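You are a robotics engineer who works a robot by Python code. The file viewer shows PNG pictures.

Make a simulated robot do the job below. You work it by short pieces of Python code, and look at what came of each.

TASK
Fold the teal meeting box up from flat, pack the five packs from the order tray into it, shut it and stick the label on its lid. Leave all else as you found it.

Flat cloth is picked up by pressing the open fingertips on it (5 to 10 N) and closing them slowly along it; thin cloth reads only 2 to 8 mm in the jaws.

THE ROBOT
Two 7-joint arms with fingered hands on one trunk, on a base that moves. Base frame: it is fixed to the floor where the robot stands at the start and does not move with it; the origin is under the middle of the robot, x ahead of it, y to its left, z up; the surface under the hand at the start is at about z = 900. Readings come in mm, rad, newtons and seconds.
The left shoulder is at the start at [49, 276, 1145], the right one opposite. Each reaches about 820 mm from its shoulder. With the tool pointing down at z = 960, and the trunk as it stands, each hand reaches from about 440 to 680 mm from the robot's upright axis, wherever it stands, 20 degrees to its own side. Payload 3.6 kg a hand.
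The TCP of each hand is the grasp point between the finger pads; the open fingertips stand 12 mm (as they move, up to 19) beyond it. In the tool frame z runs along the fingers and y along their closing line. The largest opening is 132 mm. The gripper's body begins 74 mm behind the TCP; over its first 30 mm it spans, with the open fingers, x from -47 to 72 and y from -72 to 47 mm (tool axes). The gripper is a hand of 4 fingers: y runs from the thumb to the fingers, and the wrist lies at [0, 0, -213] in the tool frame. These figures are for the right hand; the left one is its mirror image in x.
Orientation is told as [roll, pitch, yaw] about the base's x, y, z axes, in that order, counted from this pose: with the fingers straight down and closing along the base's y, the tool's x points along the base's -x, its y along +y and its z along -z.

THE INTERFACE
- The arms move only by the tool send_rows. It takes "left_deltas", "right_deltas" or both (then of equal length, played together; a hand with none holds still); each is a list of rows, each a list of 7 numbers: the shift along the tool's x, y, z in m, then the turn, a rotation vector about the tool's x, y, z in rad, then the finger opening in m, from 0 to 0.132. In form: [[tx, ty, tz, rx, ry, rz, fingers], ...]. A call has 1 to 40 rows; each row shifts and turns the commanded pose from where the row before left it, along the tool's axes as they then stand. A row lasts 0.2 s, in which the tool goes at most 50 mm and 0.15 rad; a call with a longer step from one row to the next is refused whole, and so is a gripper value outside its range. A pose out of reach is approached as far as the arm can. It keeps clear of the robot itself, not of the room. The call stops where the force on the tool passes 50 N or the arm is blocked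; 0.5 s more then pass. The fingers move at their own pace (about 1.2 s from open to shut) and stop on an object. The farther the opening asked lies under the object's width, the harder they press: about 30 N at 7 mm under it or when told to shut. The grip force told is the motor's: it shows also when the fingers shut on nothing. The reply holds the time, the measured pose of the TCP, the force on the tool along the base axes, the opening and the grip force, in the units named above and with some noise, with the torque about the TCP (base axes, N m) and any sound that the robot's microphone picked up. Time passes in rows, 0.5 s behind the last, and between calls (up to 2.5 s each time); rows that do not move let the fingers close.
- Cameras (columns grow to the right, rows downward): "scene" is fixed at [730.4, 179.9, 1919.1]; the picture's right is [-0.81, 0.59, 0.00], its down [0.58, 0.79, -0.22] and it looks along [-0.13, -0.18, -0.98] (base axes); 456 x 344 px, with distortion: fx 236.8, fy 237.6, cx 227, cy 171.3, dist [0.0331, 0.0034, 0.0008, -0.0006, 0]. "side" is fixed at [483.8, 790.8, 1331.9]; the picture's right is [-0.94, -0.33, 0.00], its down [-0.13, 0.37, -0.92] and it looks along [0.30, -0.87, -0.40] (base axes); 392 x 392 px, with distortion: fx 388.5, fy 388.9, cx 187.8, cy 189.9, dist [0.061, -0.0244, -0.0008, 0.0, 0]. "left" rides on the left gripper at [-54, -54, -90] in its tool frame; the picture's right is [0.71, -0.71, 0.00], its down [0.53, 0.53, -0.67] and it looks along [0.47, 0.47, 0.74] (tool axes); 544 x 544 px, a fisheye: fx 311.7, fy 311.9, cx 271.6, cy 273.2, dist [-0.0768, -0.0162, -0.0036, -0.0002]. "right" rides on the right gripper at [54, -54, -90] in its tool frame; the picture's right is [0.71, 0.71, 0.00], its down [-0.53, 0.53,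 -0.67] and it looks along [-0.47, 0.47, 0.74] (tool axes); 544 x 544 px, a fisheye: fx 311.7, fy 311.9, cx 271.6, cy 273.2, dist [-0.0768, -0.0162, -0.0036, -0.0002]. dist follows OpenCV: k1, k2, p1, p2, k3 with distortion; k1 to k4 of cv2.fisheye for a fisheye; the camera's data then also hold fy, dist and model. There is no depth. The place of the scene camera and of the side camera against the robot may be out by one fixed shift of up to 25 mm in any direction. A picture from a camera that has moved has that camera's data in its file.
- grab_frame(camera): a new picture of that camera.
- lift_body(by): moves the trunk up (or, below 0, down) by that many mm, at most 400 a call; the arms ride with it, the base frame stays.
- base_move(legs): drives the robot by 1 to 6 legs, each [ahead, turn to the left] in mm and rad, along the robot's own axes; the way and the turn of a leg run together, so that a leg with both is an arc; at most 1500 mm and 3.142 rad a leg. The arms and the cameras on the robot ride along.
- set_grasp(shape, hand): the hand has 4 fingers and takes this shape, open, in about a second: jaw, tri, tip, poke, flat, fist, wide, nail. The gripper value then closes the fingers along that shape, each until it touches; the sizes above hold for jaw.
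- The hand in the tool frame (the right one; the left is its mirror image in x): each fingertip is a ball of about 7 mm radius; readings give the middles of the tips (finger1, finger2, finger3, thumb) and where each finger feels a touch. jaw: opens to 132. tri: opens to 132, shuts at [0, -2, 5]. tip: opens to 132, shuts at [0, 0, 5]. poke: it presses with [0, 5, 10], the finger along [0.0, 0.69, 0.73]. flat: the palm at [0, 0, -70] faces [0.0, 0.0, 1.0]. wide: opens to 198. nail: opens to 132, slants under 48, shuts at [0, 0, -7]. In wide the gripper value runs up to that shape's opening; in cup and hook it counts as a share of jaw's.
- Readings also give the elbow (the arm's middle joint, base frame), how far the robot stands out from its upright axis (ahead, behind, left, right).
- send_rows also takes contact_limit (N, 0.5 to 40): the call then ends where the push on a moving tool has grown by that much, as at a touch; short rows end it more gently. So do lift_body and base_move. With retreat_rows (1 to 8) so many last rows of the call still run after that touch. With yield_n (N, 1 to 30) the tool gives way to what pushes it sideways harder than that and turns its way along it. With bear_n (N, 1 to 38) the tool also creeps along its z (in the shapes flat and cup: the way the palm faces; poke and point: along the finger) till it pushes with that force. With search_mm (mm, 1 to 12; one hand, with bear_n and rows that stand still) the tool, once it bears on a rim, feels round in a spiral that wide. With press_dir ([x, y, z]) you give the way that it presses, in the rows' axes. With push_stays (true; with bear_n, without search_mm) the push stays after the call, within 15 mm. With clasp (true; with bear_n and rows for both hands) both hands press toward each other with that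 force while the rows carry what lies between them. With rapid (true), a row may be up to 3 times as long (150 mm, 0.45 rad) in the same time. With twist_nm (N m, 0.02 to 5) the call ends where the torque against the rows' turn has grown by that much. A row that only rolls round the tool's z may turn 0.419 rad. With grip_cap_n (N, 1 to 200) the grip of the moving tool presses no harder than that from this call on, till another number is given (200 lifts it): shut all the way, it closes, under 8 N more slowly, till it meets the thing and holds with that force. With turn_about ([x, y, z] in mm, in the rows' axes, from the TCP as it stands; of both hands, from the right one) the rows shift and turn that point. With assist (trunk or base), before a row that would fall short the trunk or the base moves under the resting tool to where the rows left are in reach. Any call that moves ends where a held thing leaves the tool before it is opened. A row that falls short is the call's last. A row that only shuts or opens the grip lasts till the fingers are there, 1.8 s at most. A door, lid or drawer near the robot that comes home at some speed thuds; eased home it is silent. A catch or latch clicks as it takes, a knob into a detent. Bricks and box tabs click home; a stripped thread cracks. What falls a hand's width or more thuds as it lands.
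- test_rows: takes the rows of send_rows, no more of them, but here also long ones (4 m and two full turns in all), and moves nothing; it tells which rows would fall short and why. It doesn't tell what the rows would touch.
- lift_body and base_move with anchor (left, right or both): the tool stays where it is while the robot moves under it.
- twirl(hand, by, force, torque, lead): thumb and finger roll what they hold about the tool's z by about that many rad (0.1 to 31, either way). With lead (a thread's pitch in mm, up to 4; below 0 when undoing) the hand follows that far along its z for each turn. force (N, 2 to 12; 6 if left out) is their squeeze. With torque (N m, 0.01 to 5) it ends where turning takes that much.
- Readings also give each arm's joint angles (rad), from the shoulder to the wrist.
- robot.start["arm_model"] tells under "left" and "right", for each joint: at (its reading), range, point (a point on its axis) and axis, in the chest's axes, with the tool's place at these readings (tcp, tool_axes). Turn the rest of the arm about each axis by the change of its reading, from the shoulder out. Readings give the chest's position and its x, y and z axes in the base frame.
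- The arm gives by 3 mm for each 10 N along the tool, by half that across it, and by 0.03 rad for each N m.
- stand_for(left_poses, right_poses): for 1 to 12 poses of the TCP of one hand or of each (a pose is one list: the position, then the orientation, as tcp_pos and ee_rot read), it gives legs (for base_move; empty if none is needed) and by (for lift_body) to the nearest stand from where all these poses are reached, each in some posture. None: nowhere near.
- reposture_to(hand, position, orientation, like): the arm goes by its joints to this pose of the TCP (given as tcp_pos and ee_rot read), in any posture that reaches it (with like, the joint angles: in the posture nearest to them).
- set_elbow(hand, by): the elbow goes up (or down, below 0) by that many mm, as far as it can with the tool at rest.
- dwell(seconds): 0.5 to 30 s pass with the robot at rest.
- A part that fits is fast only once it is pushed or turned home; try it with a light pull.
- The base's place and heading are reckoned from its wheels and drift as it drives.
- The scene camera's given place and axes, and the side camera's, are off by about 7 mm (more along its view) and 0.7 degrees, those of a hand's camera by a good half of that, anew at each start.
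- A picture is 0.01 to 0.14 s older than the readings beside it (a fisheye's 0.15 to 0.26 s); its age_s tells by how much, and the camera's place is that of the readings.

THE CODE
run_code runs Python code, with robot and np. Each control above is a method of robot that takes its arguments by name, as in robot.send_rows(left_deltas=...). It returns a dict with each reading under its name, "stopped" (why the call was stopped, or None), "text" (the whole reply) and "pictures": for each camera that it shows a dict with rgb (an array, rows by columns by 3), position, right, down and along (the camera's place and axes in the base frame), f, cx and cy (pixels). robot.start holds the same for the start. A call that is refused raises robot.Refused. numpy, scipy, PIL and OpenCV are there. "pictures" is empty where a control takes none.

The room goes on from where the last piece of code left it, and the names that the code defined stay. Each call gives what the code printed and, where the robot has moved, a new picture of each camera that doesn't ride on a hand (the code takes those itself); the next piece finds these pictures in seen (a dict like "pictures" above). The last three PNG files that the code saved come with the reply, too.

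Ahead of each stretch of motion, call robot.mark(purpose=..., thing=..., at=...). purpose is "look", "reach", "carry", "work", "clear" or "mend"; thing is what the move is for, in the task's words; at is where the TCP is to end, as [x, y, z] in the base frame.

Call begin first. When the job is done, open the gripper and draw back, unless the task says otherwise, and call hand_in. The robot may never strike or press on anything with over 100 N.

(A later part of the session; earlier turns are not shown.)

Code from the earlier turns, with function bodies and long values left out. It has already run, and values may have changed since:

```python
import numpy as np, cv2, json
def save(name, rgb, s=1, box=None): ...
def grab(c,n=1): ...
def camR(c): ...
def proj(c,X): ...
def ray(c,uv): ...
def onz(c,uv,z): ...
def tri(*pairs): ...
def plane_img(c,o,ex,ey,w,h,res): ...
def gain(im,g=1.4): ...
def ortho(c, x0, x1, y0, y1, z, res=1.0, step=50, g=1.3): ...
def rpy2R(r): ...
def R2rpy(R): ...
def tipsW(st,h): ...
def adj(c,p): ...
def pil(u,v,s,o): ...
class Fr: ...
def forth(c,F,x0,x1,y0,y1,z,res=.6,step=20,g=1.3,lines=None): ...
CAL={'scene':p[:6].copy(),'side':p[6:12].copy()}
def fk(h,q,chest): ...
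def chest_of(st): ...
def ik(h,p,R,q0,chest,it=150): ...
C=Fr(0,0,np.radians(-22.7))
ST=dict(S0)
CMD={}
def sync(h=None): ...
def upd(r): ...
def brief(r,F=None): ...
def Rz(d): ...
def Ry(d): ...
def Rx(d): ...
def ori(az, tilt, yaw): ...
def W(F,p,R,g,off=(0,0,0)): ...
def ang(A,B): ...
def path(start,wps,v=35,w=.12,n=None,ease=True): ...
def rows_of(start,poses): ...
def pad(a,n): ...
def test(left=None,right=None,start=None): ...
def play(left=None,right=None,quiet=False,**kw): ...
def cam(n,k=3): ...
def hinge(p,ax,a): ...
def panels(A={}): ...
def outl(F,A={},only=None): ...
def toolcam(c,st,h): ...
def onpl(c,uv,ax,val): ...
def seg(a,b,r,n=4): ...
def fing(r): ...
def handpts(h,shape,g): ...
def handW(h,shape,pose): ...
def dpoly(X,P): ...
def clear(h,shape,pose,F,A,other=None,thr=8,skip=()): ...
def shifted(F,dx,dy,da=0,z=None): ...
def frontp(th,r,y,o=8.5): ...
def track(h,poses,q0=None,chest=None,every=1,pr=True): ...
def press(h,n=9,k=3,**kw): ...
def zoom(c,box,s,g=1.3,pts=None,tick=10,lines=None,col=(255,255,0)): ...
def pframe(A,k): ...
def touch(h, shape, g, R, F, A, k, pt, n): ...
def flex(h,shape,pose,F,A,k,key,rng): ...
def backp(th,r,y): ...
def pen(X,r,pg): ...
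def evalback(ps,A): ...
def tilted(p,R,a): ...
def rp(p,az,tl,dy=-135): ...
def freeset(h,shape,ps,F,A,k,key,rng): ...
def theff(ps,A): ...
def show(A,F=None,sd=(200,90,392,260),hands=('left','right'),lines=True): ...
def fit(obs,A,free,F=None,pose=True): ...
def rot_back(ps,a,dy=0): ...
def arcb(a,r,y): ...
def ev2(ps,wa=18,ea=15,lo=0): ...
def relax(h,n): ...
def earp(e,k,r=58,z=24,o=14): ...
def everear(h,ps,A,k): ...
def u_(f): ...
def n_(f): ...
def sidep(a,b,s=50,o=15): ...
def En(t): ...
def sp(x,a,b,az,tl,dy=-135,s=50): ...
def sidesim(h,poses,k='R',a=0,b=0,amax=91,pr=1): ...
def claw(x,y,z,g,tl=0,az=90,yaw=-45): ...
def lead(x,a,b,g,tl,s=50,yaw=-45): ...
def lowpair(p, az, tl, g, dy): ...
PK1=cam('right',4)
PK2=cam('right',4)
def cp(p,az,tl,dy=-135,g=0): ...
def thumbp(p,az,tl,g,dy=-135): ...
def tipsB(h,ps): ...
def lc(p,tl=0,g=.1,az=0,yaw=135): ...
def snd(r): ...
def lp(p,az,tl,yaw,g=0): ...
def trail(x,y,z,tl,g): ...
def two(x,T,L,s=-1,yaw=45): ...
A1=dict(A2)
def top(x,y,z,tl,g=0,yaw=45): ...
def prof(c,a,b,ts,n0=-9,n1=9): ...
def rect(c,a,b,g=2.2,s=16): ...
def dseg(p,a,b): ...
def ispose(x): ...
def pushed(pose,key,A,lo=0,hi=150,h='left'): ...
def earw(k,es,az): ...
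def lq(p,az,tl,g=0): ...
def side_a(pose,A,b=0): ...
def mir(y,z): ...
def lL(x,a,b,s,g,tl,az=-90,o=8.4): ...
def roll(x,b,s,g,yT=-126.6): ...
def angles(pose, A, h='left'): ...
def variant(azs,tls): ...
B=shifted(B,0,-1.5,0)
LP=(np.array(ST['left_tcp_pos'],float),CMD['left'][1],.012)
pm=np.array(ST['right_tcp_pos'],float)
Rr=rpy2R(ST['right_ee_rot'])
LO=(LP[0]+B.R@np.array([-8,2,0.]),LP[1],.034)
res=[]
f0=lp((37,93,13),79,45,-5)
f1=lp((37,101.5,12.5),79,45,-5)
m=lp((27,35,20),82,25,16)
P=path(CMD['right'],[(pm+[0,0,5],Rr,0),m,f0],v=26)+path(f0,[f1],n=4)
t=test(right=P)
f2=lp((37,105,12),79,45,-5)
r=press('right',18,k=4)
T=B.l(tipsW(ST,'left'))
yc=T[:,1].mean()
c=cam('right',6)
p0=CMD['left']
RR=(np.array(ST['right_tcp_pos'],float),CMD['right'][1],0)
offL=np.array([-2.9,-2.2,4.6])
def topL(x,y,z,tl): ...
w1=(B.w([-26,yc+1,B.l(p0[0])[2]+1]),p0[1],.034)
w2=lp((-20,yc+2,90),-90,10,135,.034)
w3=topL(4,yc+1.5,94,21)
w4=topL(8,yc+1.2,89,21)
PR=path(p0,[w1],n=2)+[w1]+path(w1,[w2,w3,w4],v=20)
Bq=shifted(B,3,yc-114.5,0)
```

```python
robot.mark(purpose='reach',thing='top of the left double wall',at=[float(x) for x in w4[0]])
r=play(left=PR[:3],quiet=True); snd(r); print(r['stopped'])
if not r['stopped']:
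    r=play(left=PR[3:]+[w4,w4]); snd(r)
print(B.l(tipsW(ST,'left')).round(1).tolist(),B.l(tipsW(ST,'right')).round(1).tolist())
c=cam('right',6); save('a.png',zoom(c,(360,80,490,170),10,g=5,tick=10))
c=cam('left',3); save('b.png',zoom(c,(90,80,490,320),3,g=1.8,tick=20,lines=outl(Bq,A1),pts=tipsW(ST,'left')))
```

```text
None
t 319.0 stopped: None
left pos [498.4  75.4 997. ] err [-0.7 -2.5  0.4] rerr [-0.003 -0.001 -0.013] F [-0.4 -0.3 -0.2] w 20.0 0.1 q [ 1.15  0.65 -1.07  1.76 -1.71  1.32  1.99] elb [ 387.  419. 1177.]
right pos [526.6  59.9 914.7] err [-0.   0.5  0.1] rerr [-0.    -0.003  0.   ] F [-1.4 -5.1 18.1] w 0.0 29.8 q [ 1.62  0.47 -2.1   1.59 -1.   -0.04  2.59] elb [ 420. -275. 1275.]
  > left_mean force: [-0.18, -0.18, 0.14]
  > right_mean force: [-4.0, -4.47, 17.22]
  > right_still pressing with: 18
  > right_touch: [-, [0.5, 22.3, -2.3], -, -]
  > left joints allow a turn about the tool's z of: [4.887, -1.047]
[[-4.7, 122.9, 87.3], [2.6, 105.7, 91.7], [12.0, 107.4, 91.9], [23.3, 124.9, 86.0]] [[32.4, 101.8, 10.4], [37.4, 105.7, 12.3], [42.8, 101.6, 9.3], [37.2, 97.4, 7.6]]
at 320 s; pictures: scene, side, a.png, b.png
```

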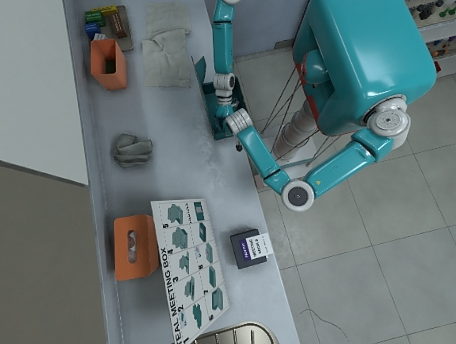

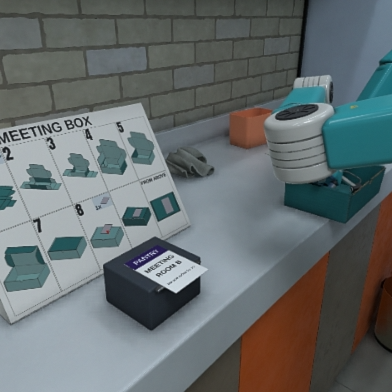

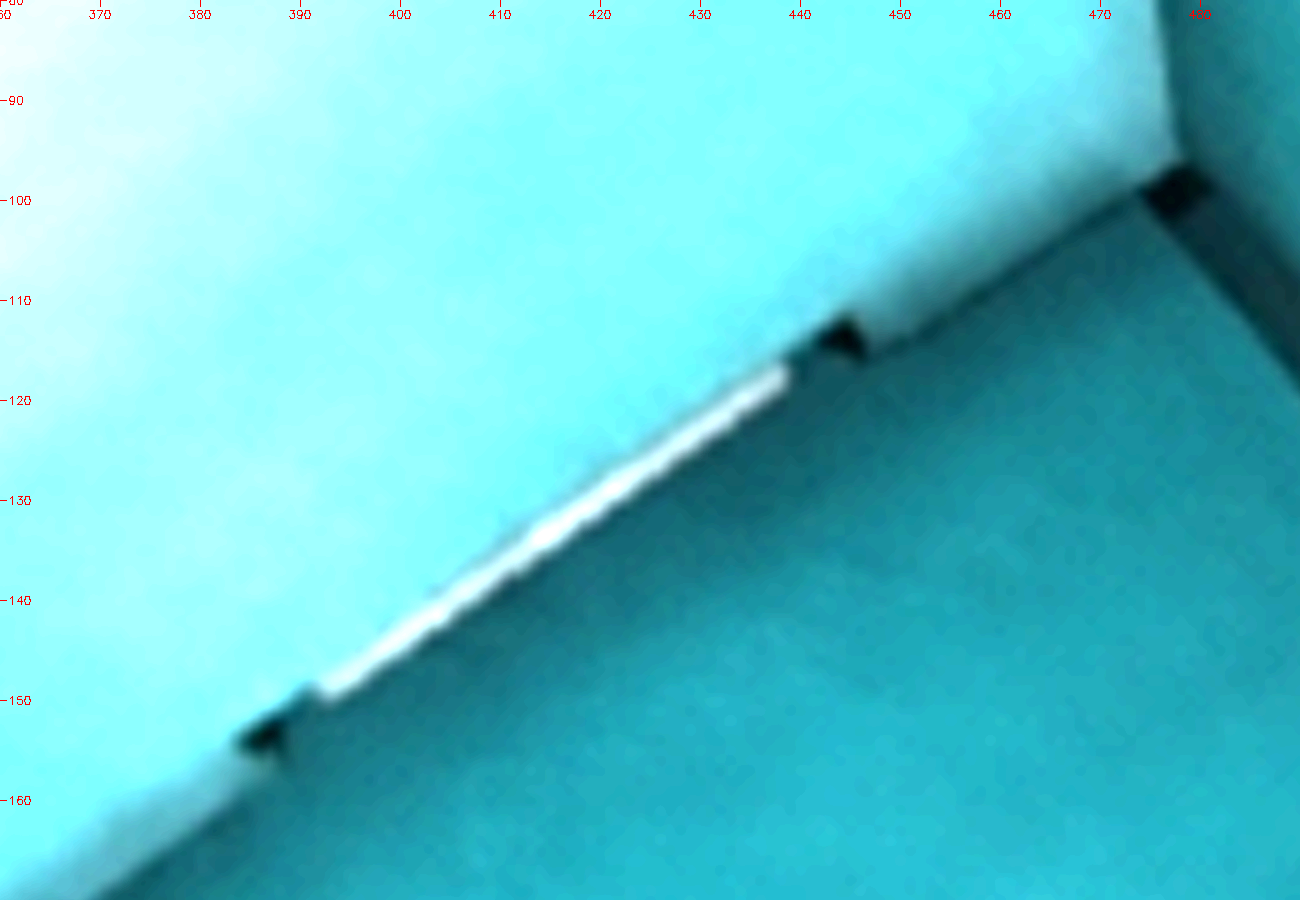

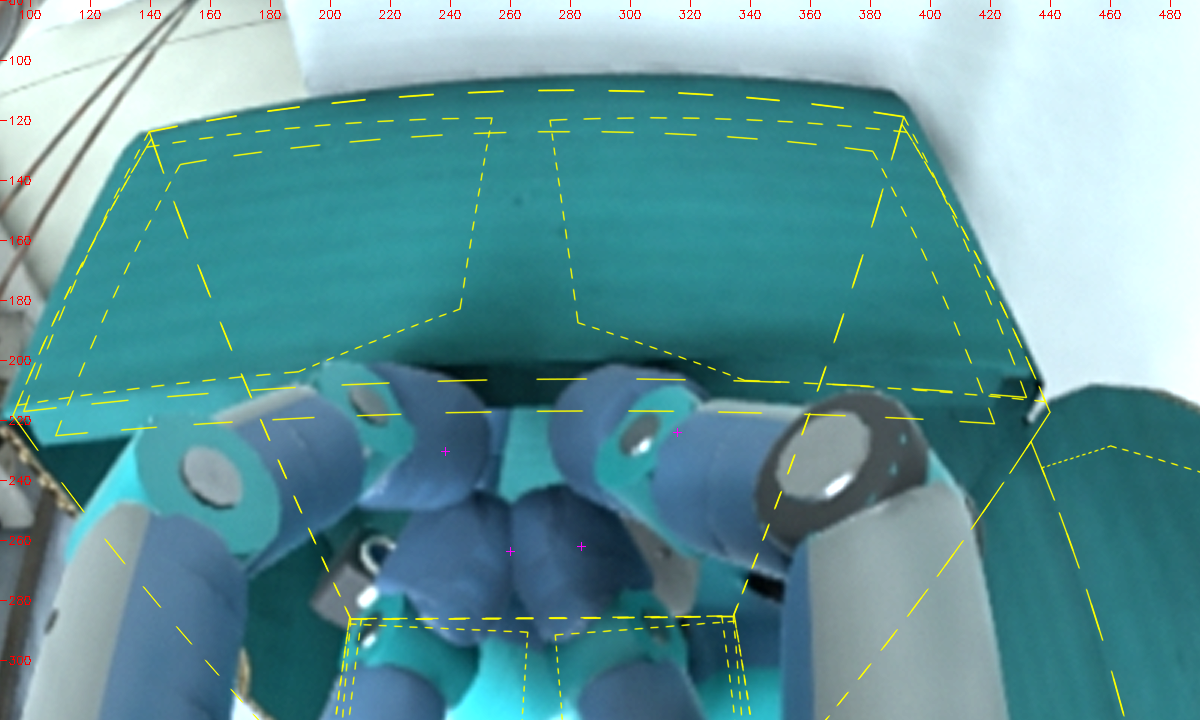

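```python
p,R,g=CMD['left']; t1=(p+B.R@np.array([3,4.2,-1.5]),R,0)
r=play(left=path(CMD['left'],[t1],n=2)+[t1,t1]); snd(r)
print(B.l(tipsW(ST,'left')).round(1).tolist())
c=cam('left',3); save('b.png',zoom(c,(90,80,490,320),3,g=1.8,tick=20,lines=outl(Bq,A1),pts=tipsW(ST,'left')))
```

```text
t 320.7 stopped: None
left pos [501.3  79.5 995.9] err [-0.9 -2.4  0.8] rerr [-0.003 -0.001 -0.013] F [0.3 0.6 0.8] w 0.0 30.2 q [ 1.14  0.65 -1.07  1.75 -1.7   1.32  1.98] elb [ 383.  417. 1177.]
right pos [526.5  60.  914.7] err [-0.   0.6  0.1] rerr [-0.    -0.003  0.   ] F [-1.2 -5.5 18.1] w 0.0 30.4 q [ 1.62  0.47 -2.1   1.59 -1.   -0.04  2.59] elb [ 420. -275. 1275.]
  > left_mean force: [-0.08, -0.06, -0.06]
  > right_mean force: [-3.88, -3.95, 17.43]
  > right_still pressing with: 18
  > right_touch: [-, [1.4, 22.8, -2.7], -, -]
  > left joints allow a turn about the tool's z of: [4.887, -1.047]
[[6.5, 117.2, 86.6], [6.7, 111.0, 90.1], [14.7, 111.5, 89.3], [14.5, 118.5, 88.4]]
at 321 s; pictures: scene, side, b.png
```

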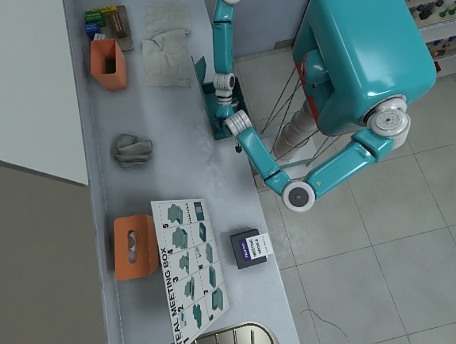

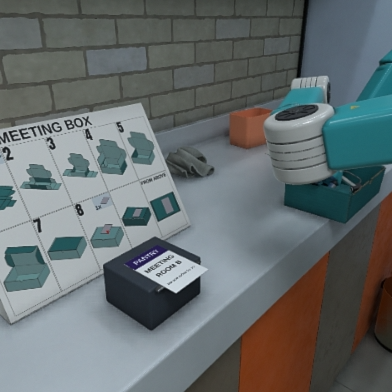

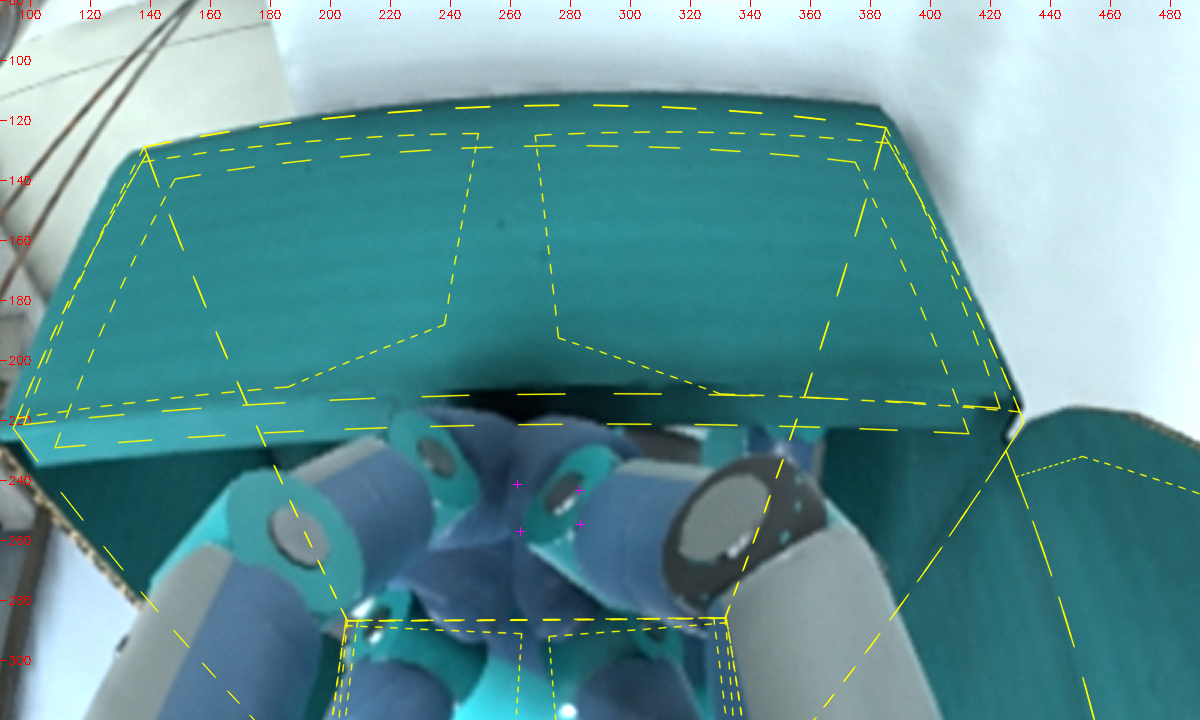

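```python
p,R,g=CMD['left']; t1=(p+B.R@np.array([2,-2.3,-3.5]),R,0)
robot.mark(purpose='work',thing='tabs of the left inner panel',at=[float(x) for x in t1[0]-[0,0,4]])
r=play(left=path(CMD['left'],[t1],n=2),quiet=True); snd(r)
r=press('left',35,k=6); snd(r)
print(B.l(tipsW(ST,'left')).round(1).tolist())
c=cam('right',6); save('a.png',zoom(c,(360,80,490,170),10,g=5,tick=10))
c=cam('left',3); save('b.png',zoom(c,(90,80,490,320),3,g=1.8,tick=20,lines=outl(Bq,A1),pts=tipsW(ST,'left')))
```

```text
t 323.2 stopped: None
left pos [502.2  76.  989.2] err [-2.  -3.6 -2.4] rerr [-0.016 -0.016 -0.014] F [-2.7  1.6 32.8] w 0.0 29.8 q [ 1.13  0.64 -1.08  1.74 -1.72  1.3   1.96] elb [ 388.  418. 1168.]
right pos [526.5  59.9 914.6] err [-0.1  0.5  0. ] rerr [ 0.001 -0.008 -0.001] F [ 0.9 -6.7 18.5] w 0.0 30.1 q [ 1.61  0.46 -2.1   1.58 -1.01 -0.04  2.59] elb [ 419. -275. 1274.]
  > left_mean force: [-1.63, 2.69, 24.24]
  > left_still pressing with: 35
  > right_mean force: [-1.72, -4.82, 16.19]
  > right_still pressing with: 18
  > right_touch: [-, [0.9, 22.5, -2.5], -, -]
  > left joints allow a turn about the tool's z of: [4.887, -1.047]
  > heard: click, click
SOUND ['heard: click, click']
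[[8.9, 114.4, 81.4], [7.7, 107.4, 83.4], [15.8, 107.9, 82.7], [15.0, 115.0, 82.2]]
at 323 s; pictures: scene, side, a.png, b.png
```

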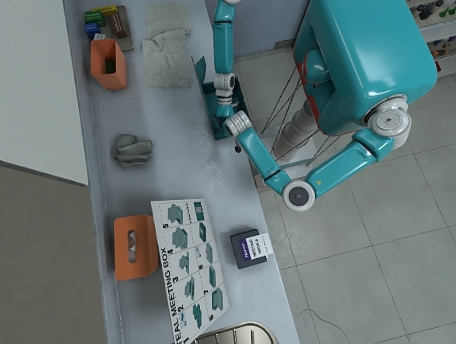

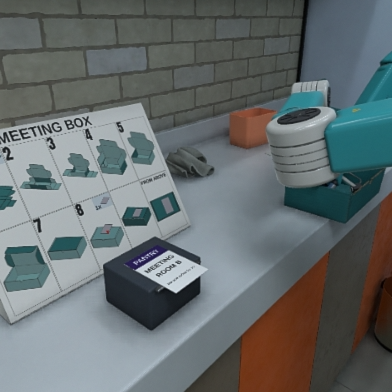

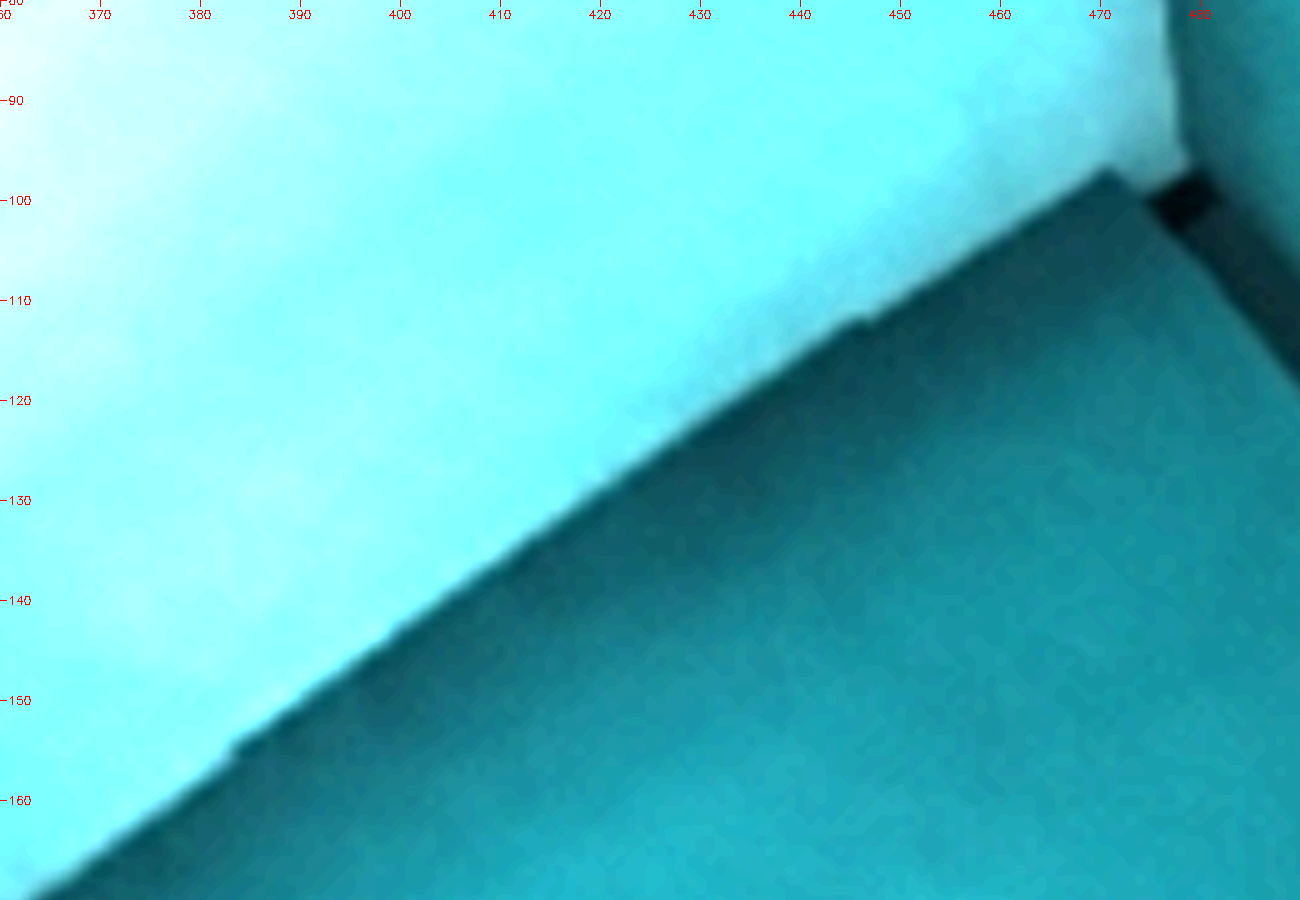

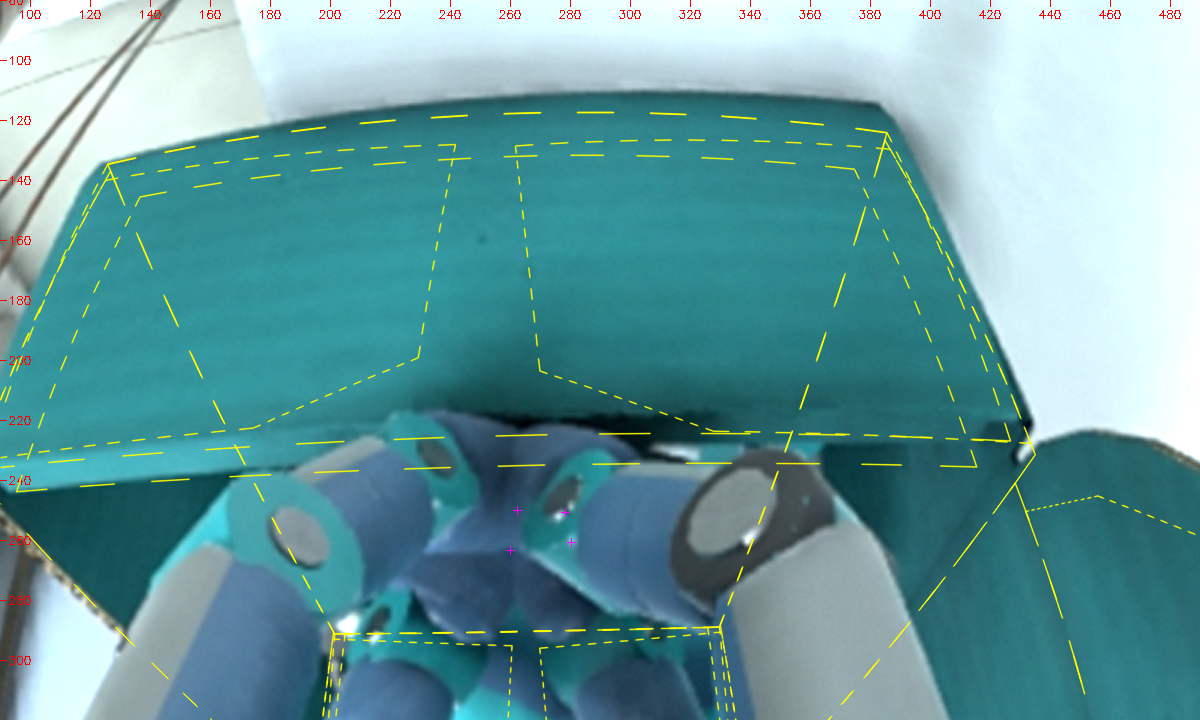

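```python
for nm,c in(('a.png',PK1),('b.png',PK2)):
    print(C.l(c['position']).round(), proj(c,C.w([940,-580,920])).round())
    u,v=proj(c,C.w([940,-580,920])); save(nm,zoom(c,(u-110,v-80,u+110,v+80),6,g=1.5,tick=10))
sc=cam('scene',12); u,v=proj(sc,C.w([940,-560,920])); 
save('c.png',np.hstack([zoom(sc,(76,0,146,100),9,g=1.8,tick=10),zoom(sc,(240,100,340,200),9,g=1.2,tick=10)]))
```

```text
[ 652. -352. 1015.] [366. 152.]
[ 718. -471.  998.] [363.  94.]
at 323 s; pictures: a.png, b.png, c.png
```

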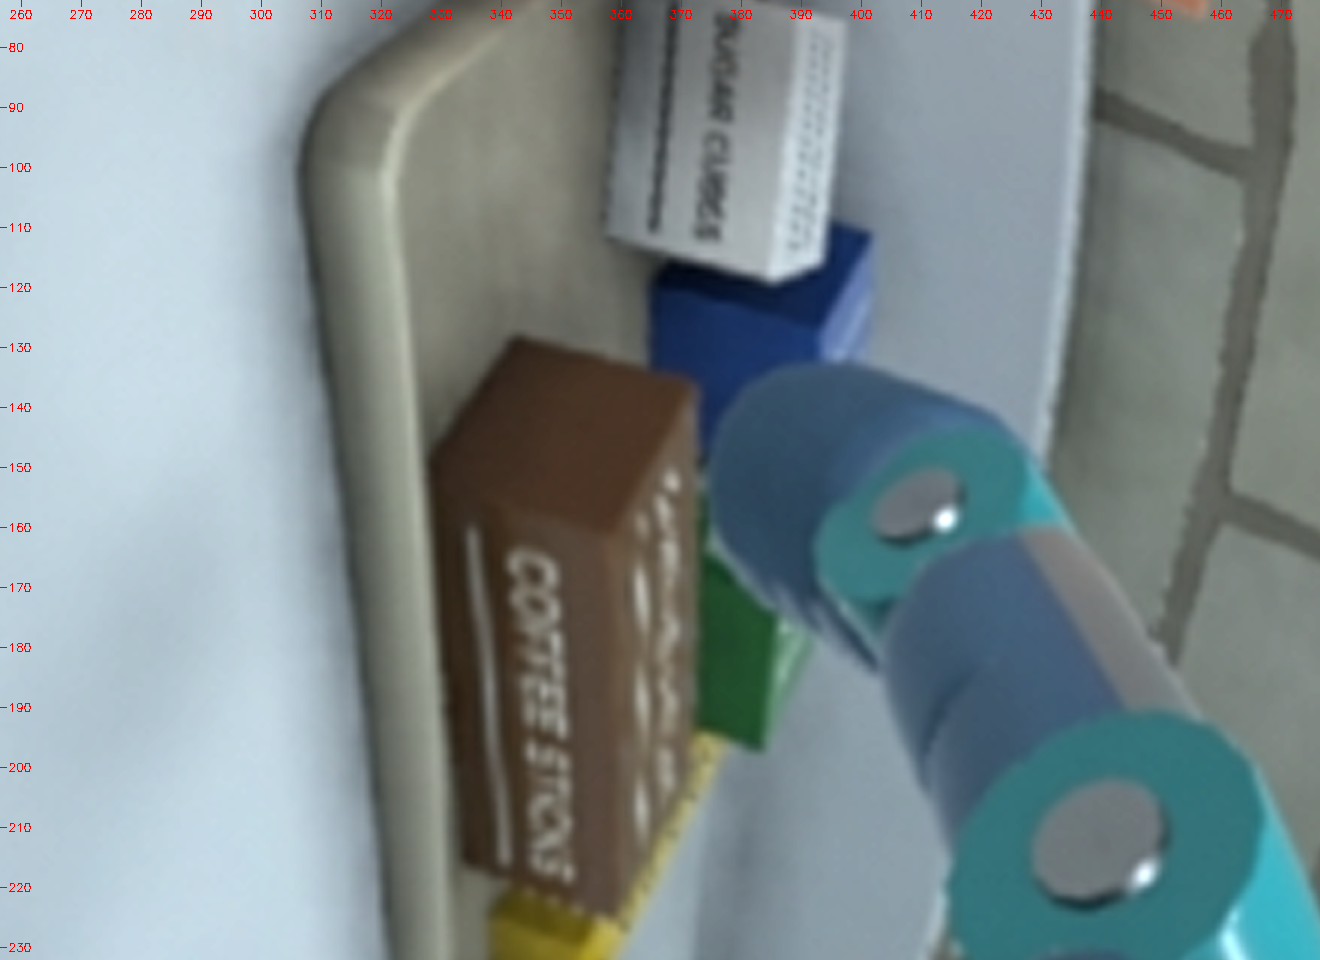

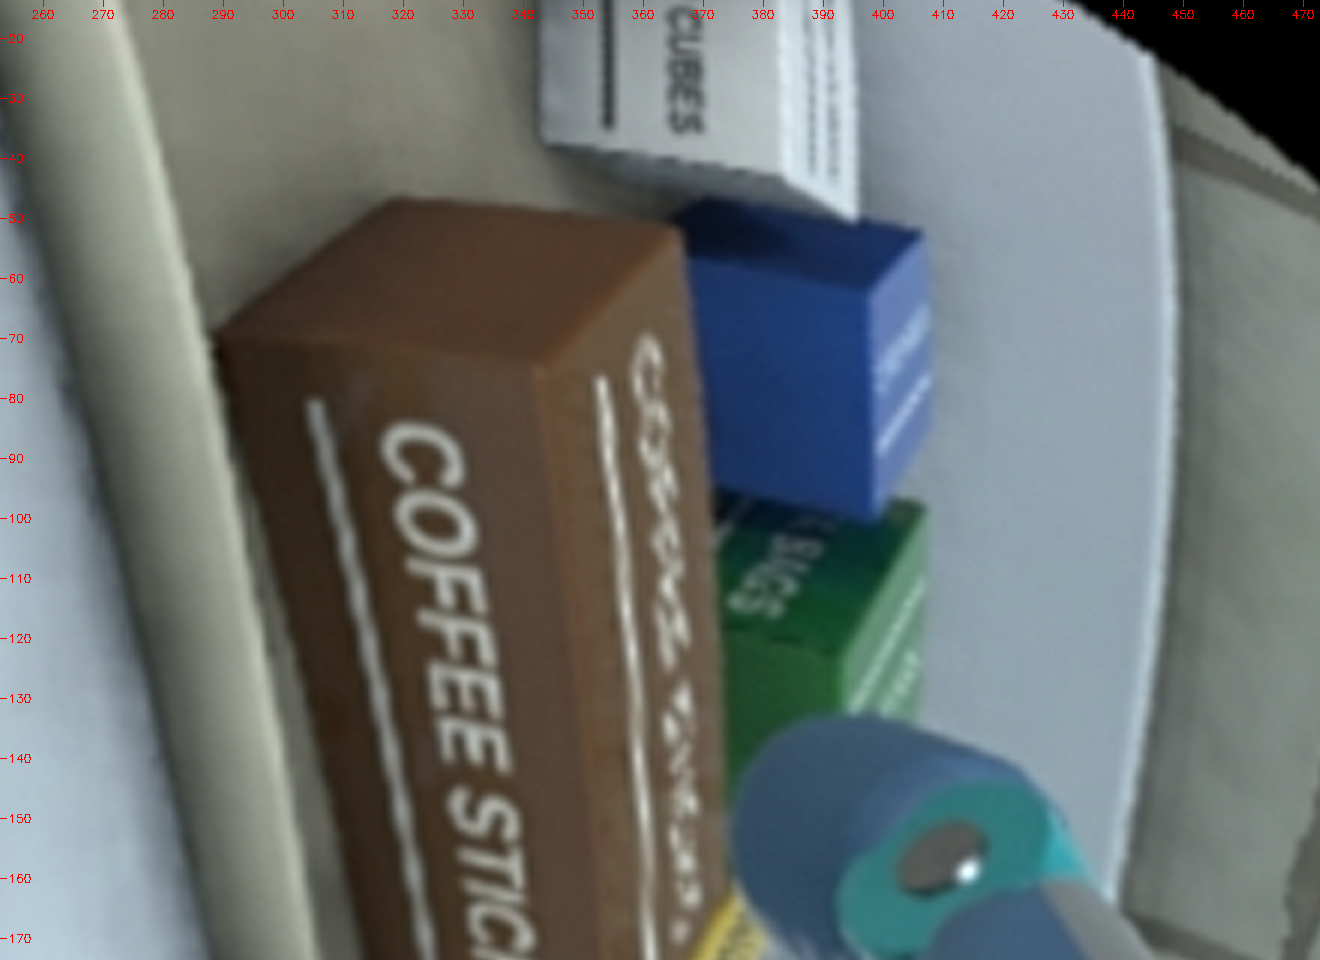

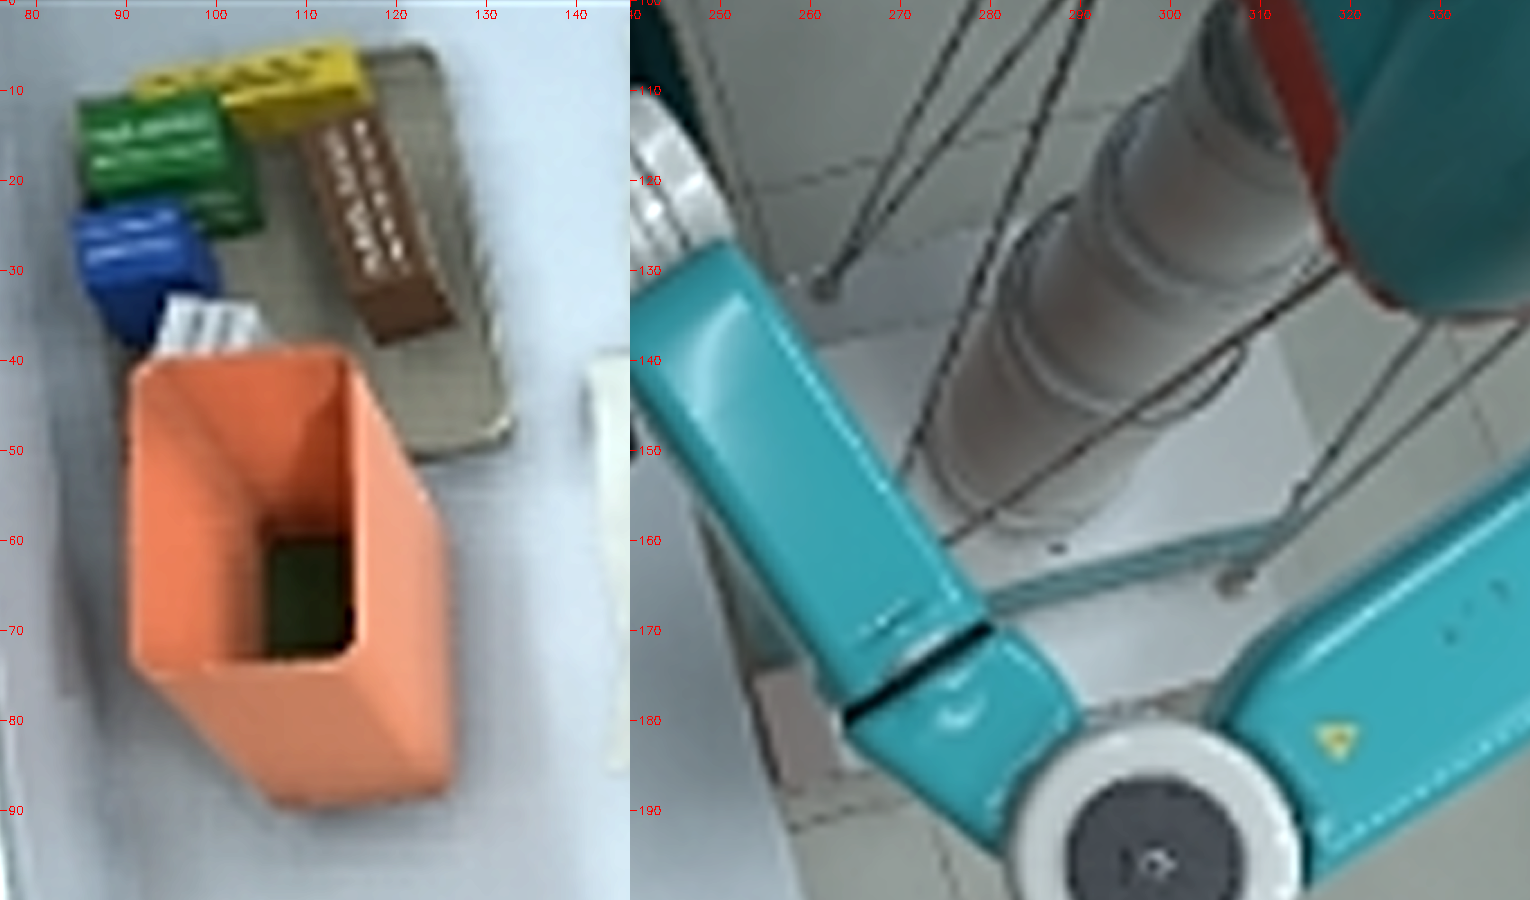

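```python
import inspect
show(A1)
```

```text
at 323 s; pictures: a.png, b.png, c.png
```

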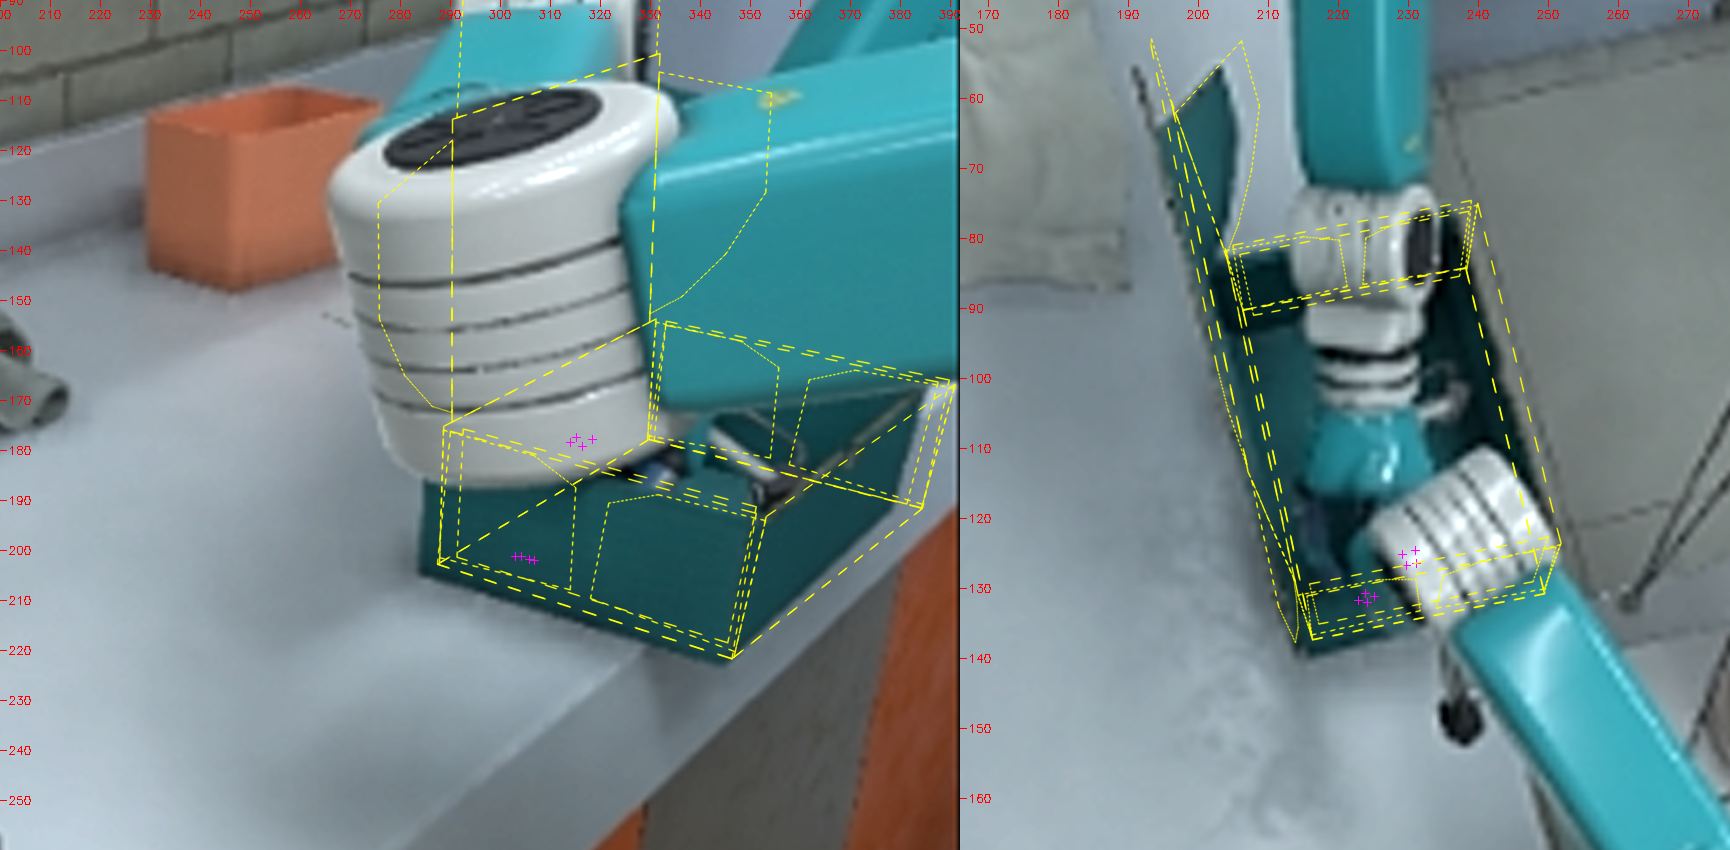

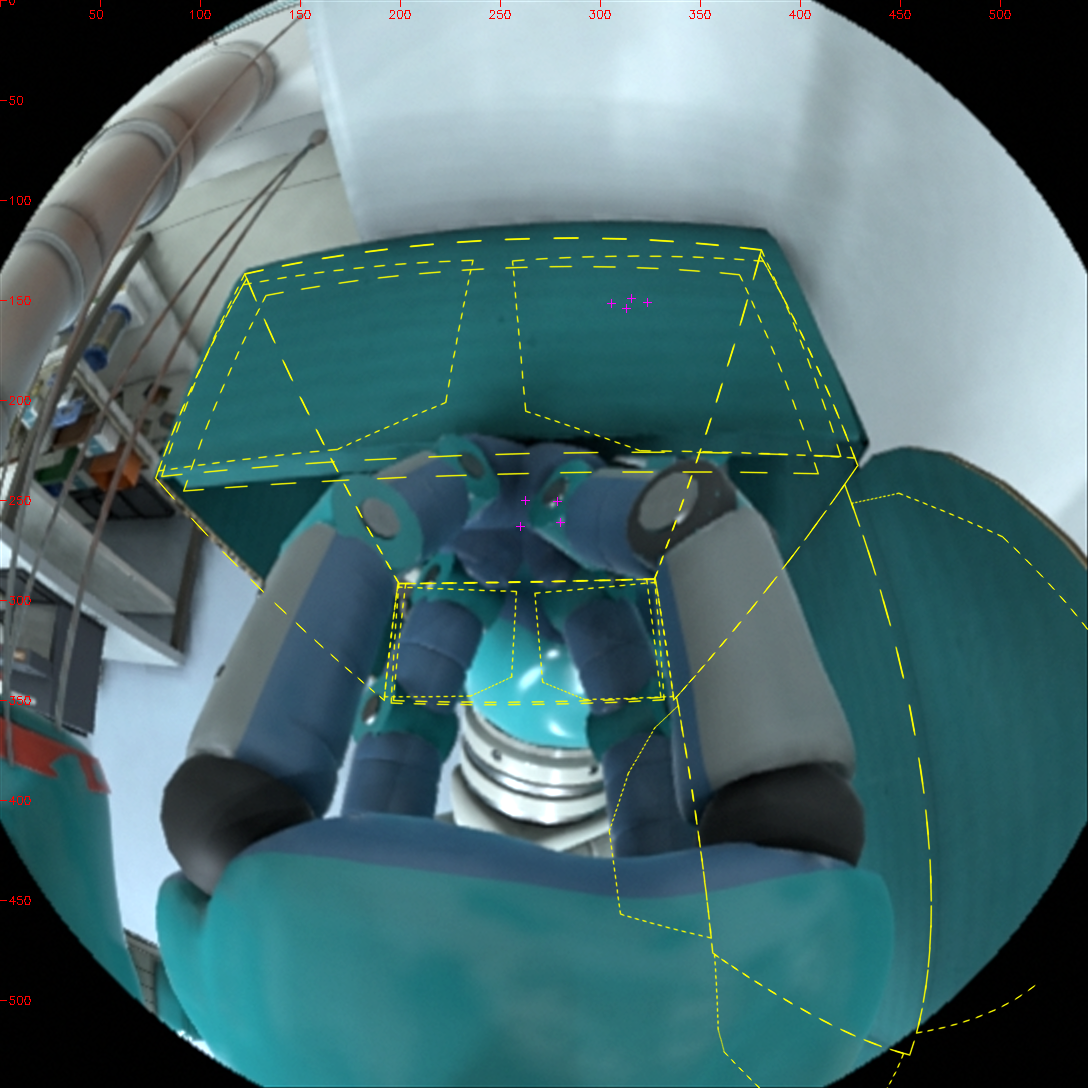

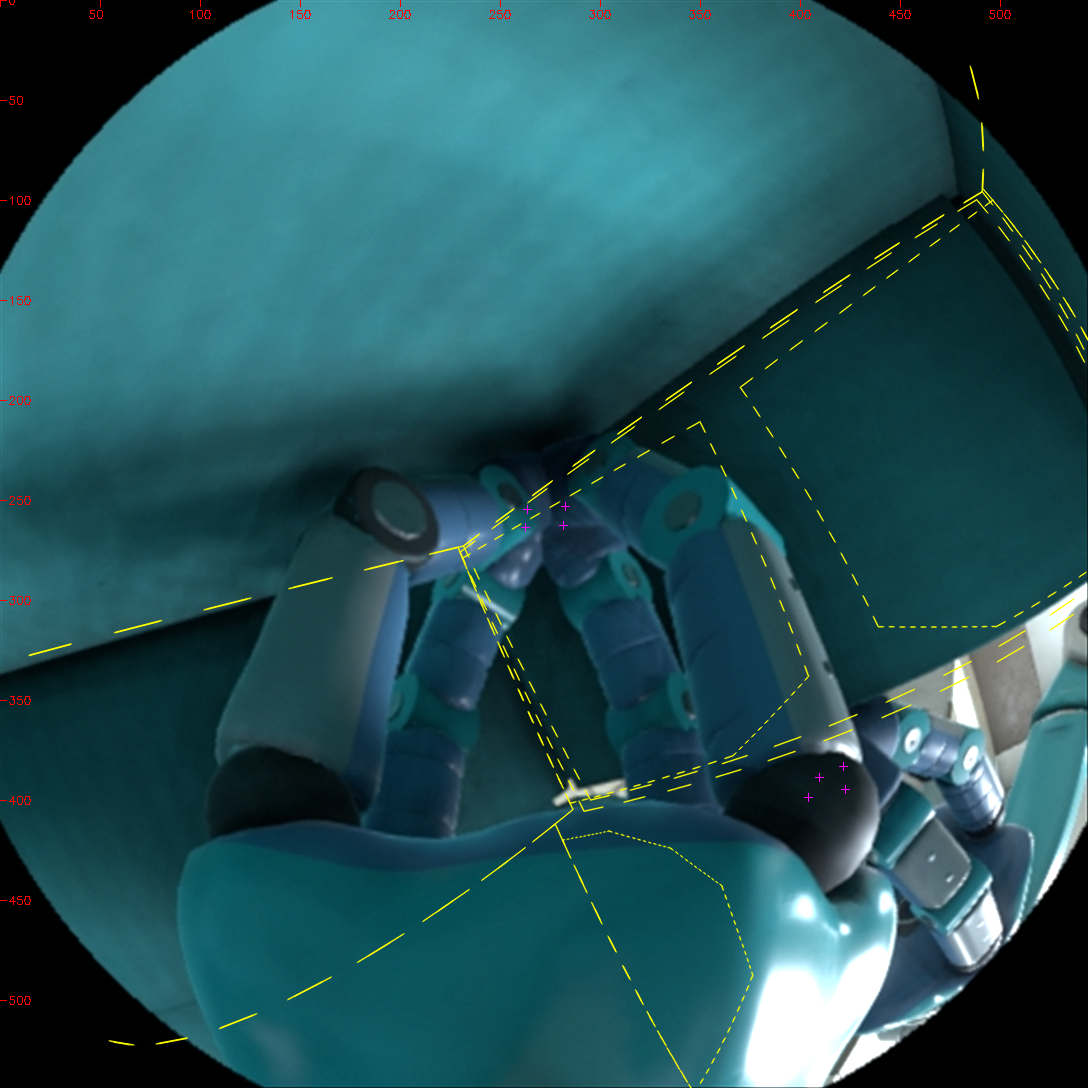

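```python
c=cam('scene',4); d=cam('side',4)
save('a.png',np.hstack([zoom(c,(0,0,456,344),2.6,tick=50)[:890],zoom(d,(0,0,392,392),2.28,tick=50)[:890]]))
save('b.png',zoom(PK1,(0,0,544,544),2,tick=50))
save('c.png',zoom(PK2,(0,0,544,544),2,tick=50))
print(ST['text'])
print(CAL)
```

```text
time_s: 323.2
left_tcp_pos: [492.6, -123.7, 989.2]
left_ee_rot: [0.265, 0.279, 1.945]
left_contact_force: [-1.9, 2.5, 32.8]
left_mean force: [-1.63, 2.69, 24.24]
left_still pressing with: 35
left_wrist_torque: [0.07, 0.0, -0.01]
left_grip_width: 0.0
left_grasp_force: 29.8
left_shape: jaw
left_fingertips: [[-4.2, -0.2, 4.9], [0.1, 5.7, 5.7], [5.2, -0.6, 6.2], [-0.2, -4.8, 4.0]]
left_joint angles: [1.129, 0.642, -1.079, 1.735, -1.724, 1.297, 1.962]
left_elbow: [518.9, 235.8, 1167.6]
right_tcp_pos: [508.8, -147.9, 914.6]
right_ee_rot: [0.791, -0.084, -0.56]
right_contact_force: [-1.7, -6.5, 18.5]
right_mean force: [-1.72, -4.82, 16.19]
right_still pressing with: 18
right_wrist_torque: [0.09, -0.08, 0.01]
right_grip_width: 0.0
right_grasp_force: 30.1
right_shape: jaw
right_fingertips: [[4.8, 0.8, 3.6], [0.2, 5.1, 5.7], [-5.4, 0.2, 5.7], [-0.3, -4.1, 3.1]]
right_touch: [-, [0.9, 22.5, -2.5], -, -]
right_joint angles: [1.611, 0.464, -2.098, 1.581, -1.007, -0.045, 2.59]
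right_elbow: [280.5, -415.6, 1273.6]
left joints allow a turn about the tool's z of: [4.887, -1.047]
trunk travel left (down, up): [-524.0, 152.0]
robot x, y, heading: [76.0, -1.0, -0.395]
stands out: [494.0, 256.0, 455.0, 373.0]
chest position: [71.5, 0.9, 1247.7]
chest axes: [[0.9222, -0.3867, -0.0038], [0.3867, 0.9222, 0.0006], [0.0033, -0.002, 1.0]]
heard: click, click
{'scene': array([  7.22 ,   4.57 , -15.539,   0.004,  -0.003,  -0.002]), 'side': array([ 7.339,  2.364, -3.6  , -0.001, -0.013, -0.003])}
at 323 s; pictures: b.png, c.png
```

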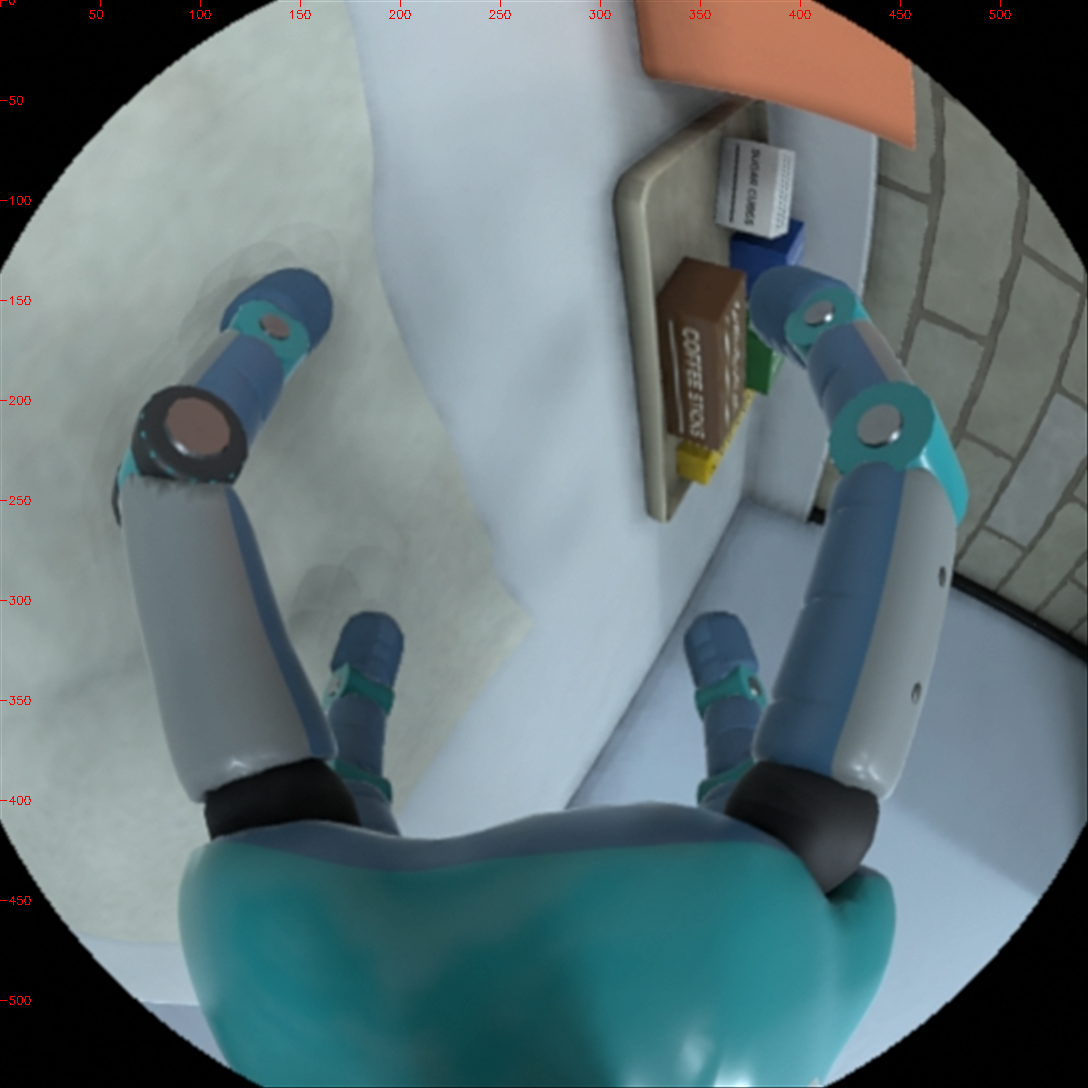

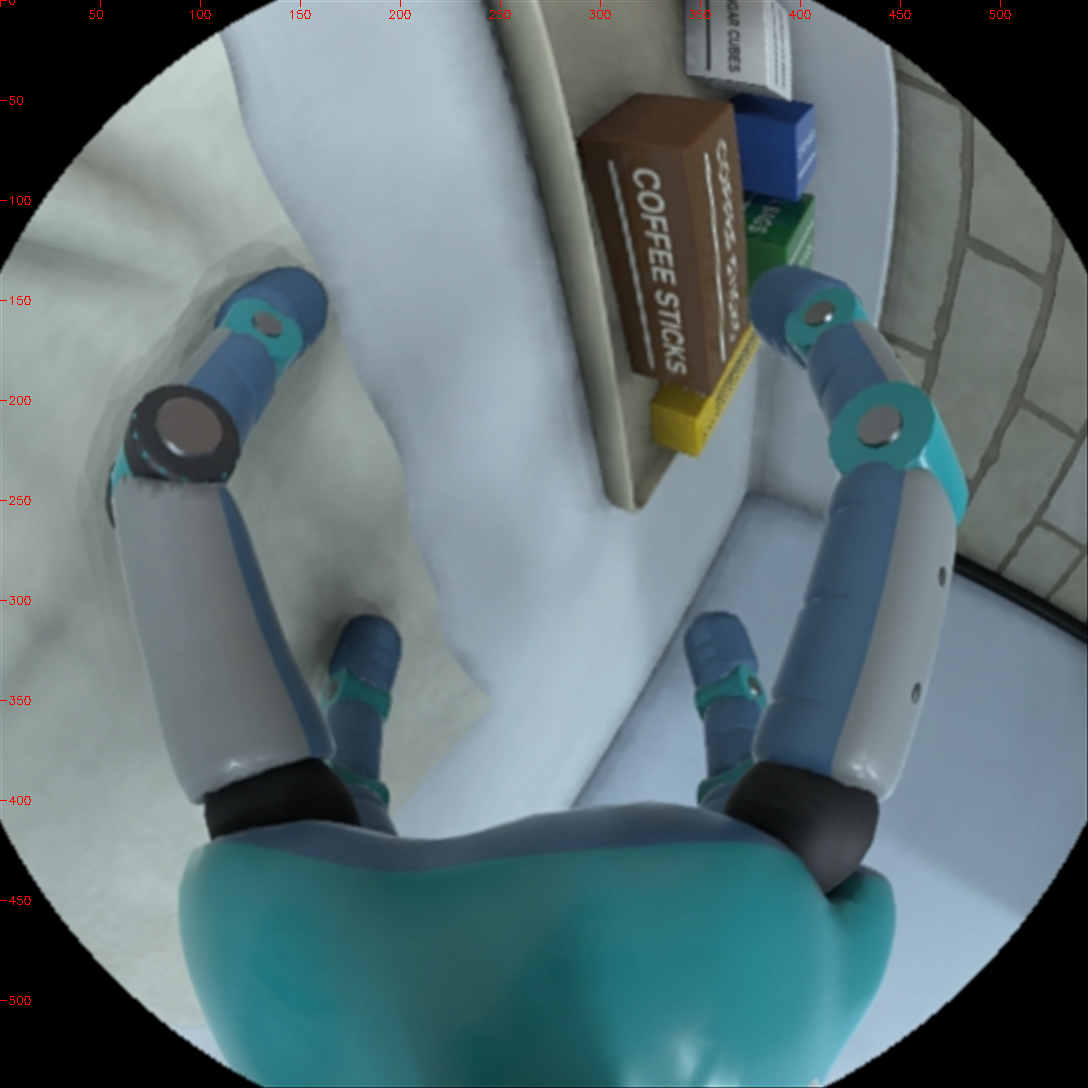

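```python
save('a.png',zoom(c,(0,0,456,344),3,tick=50))
save('b.png',zoom(d,(0,0,392,392),2.6,tick=50))
c=cam('scene',8)
save('c.png',np.hstack([zoom(c,(70,0,150,64),12,tick=10)]))
```

```text
at 323 s; pictures: a.png, b.png, c.png
```

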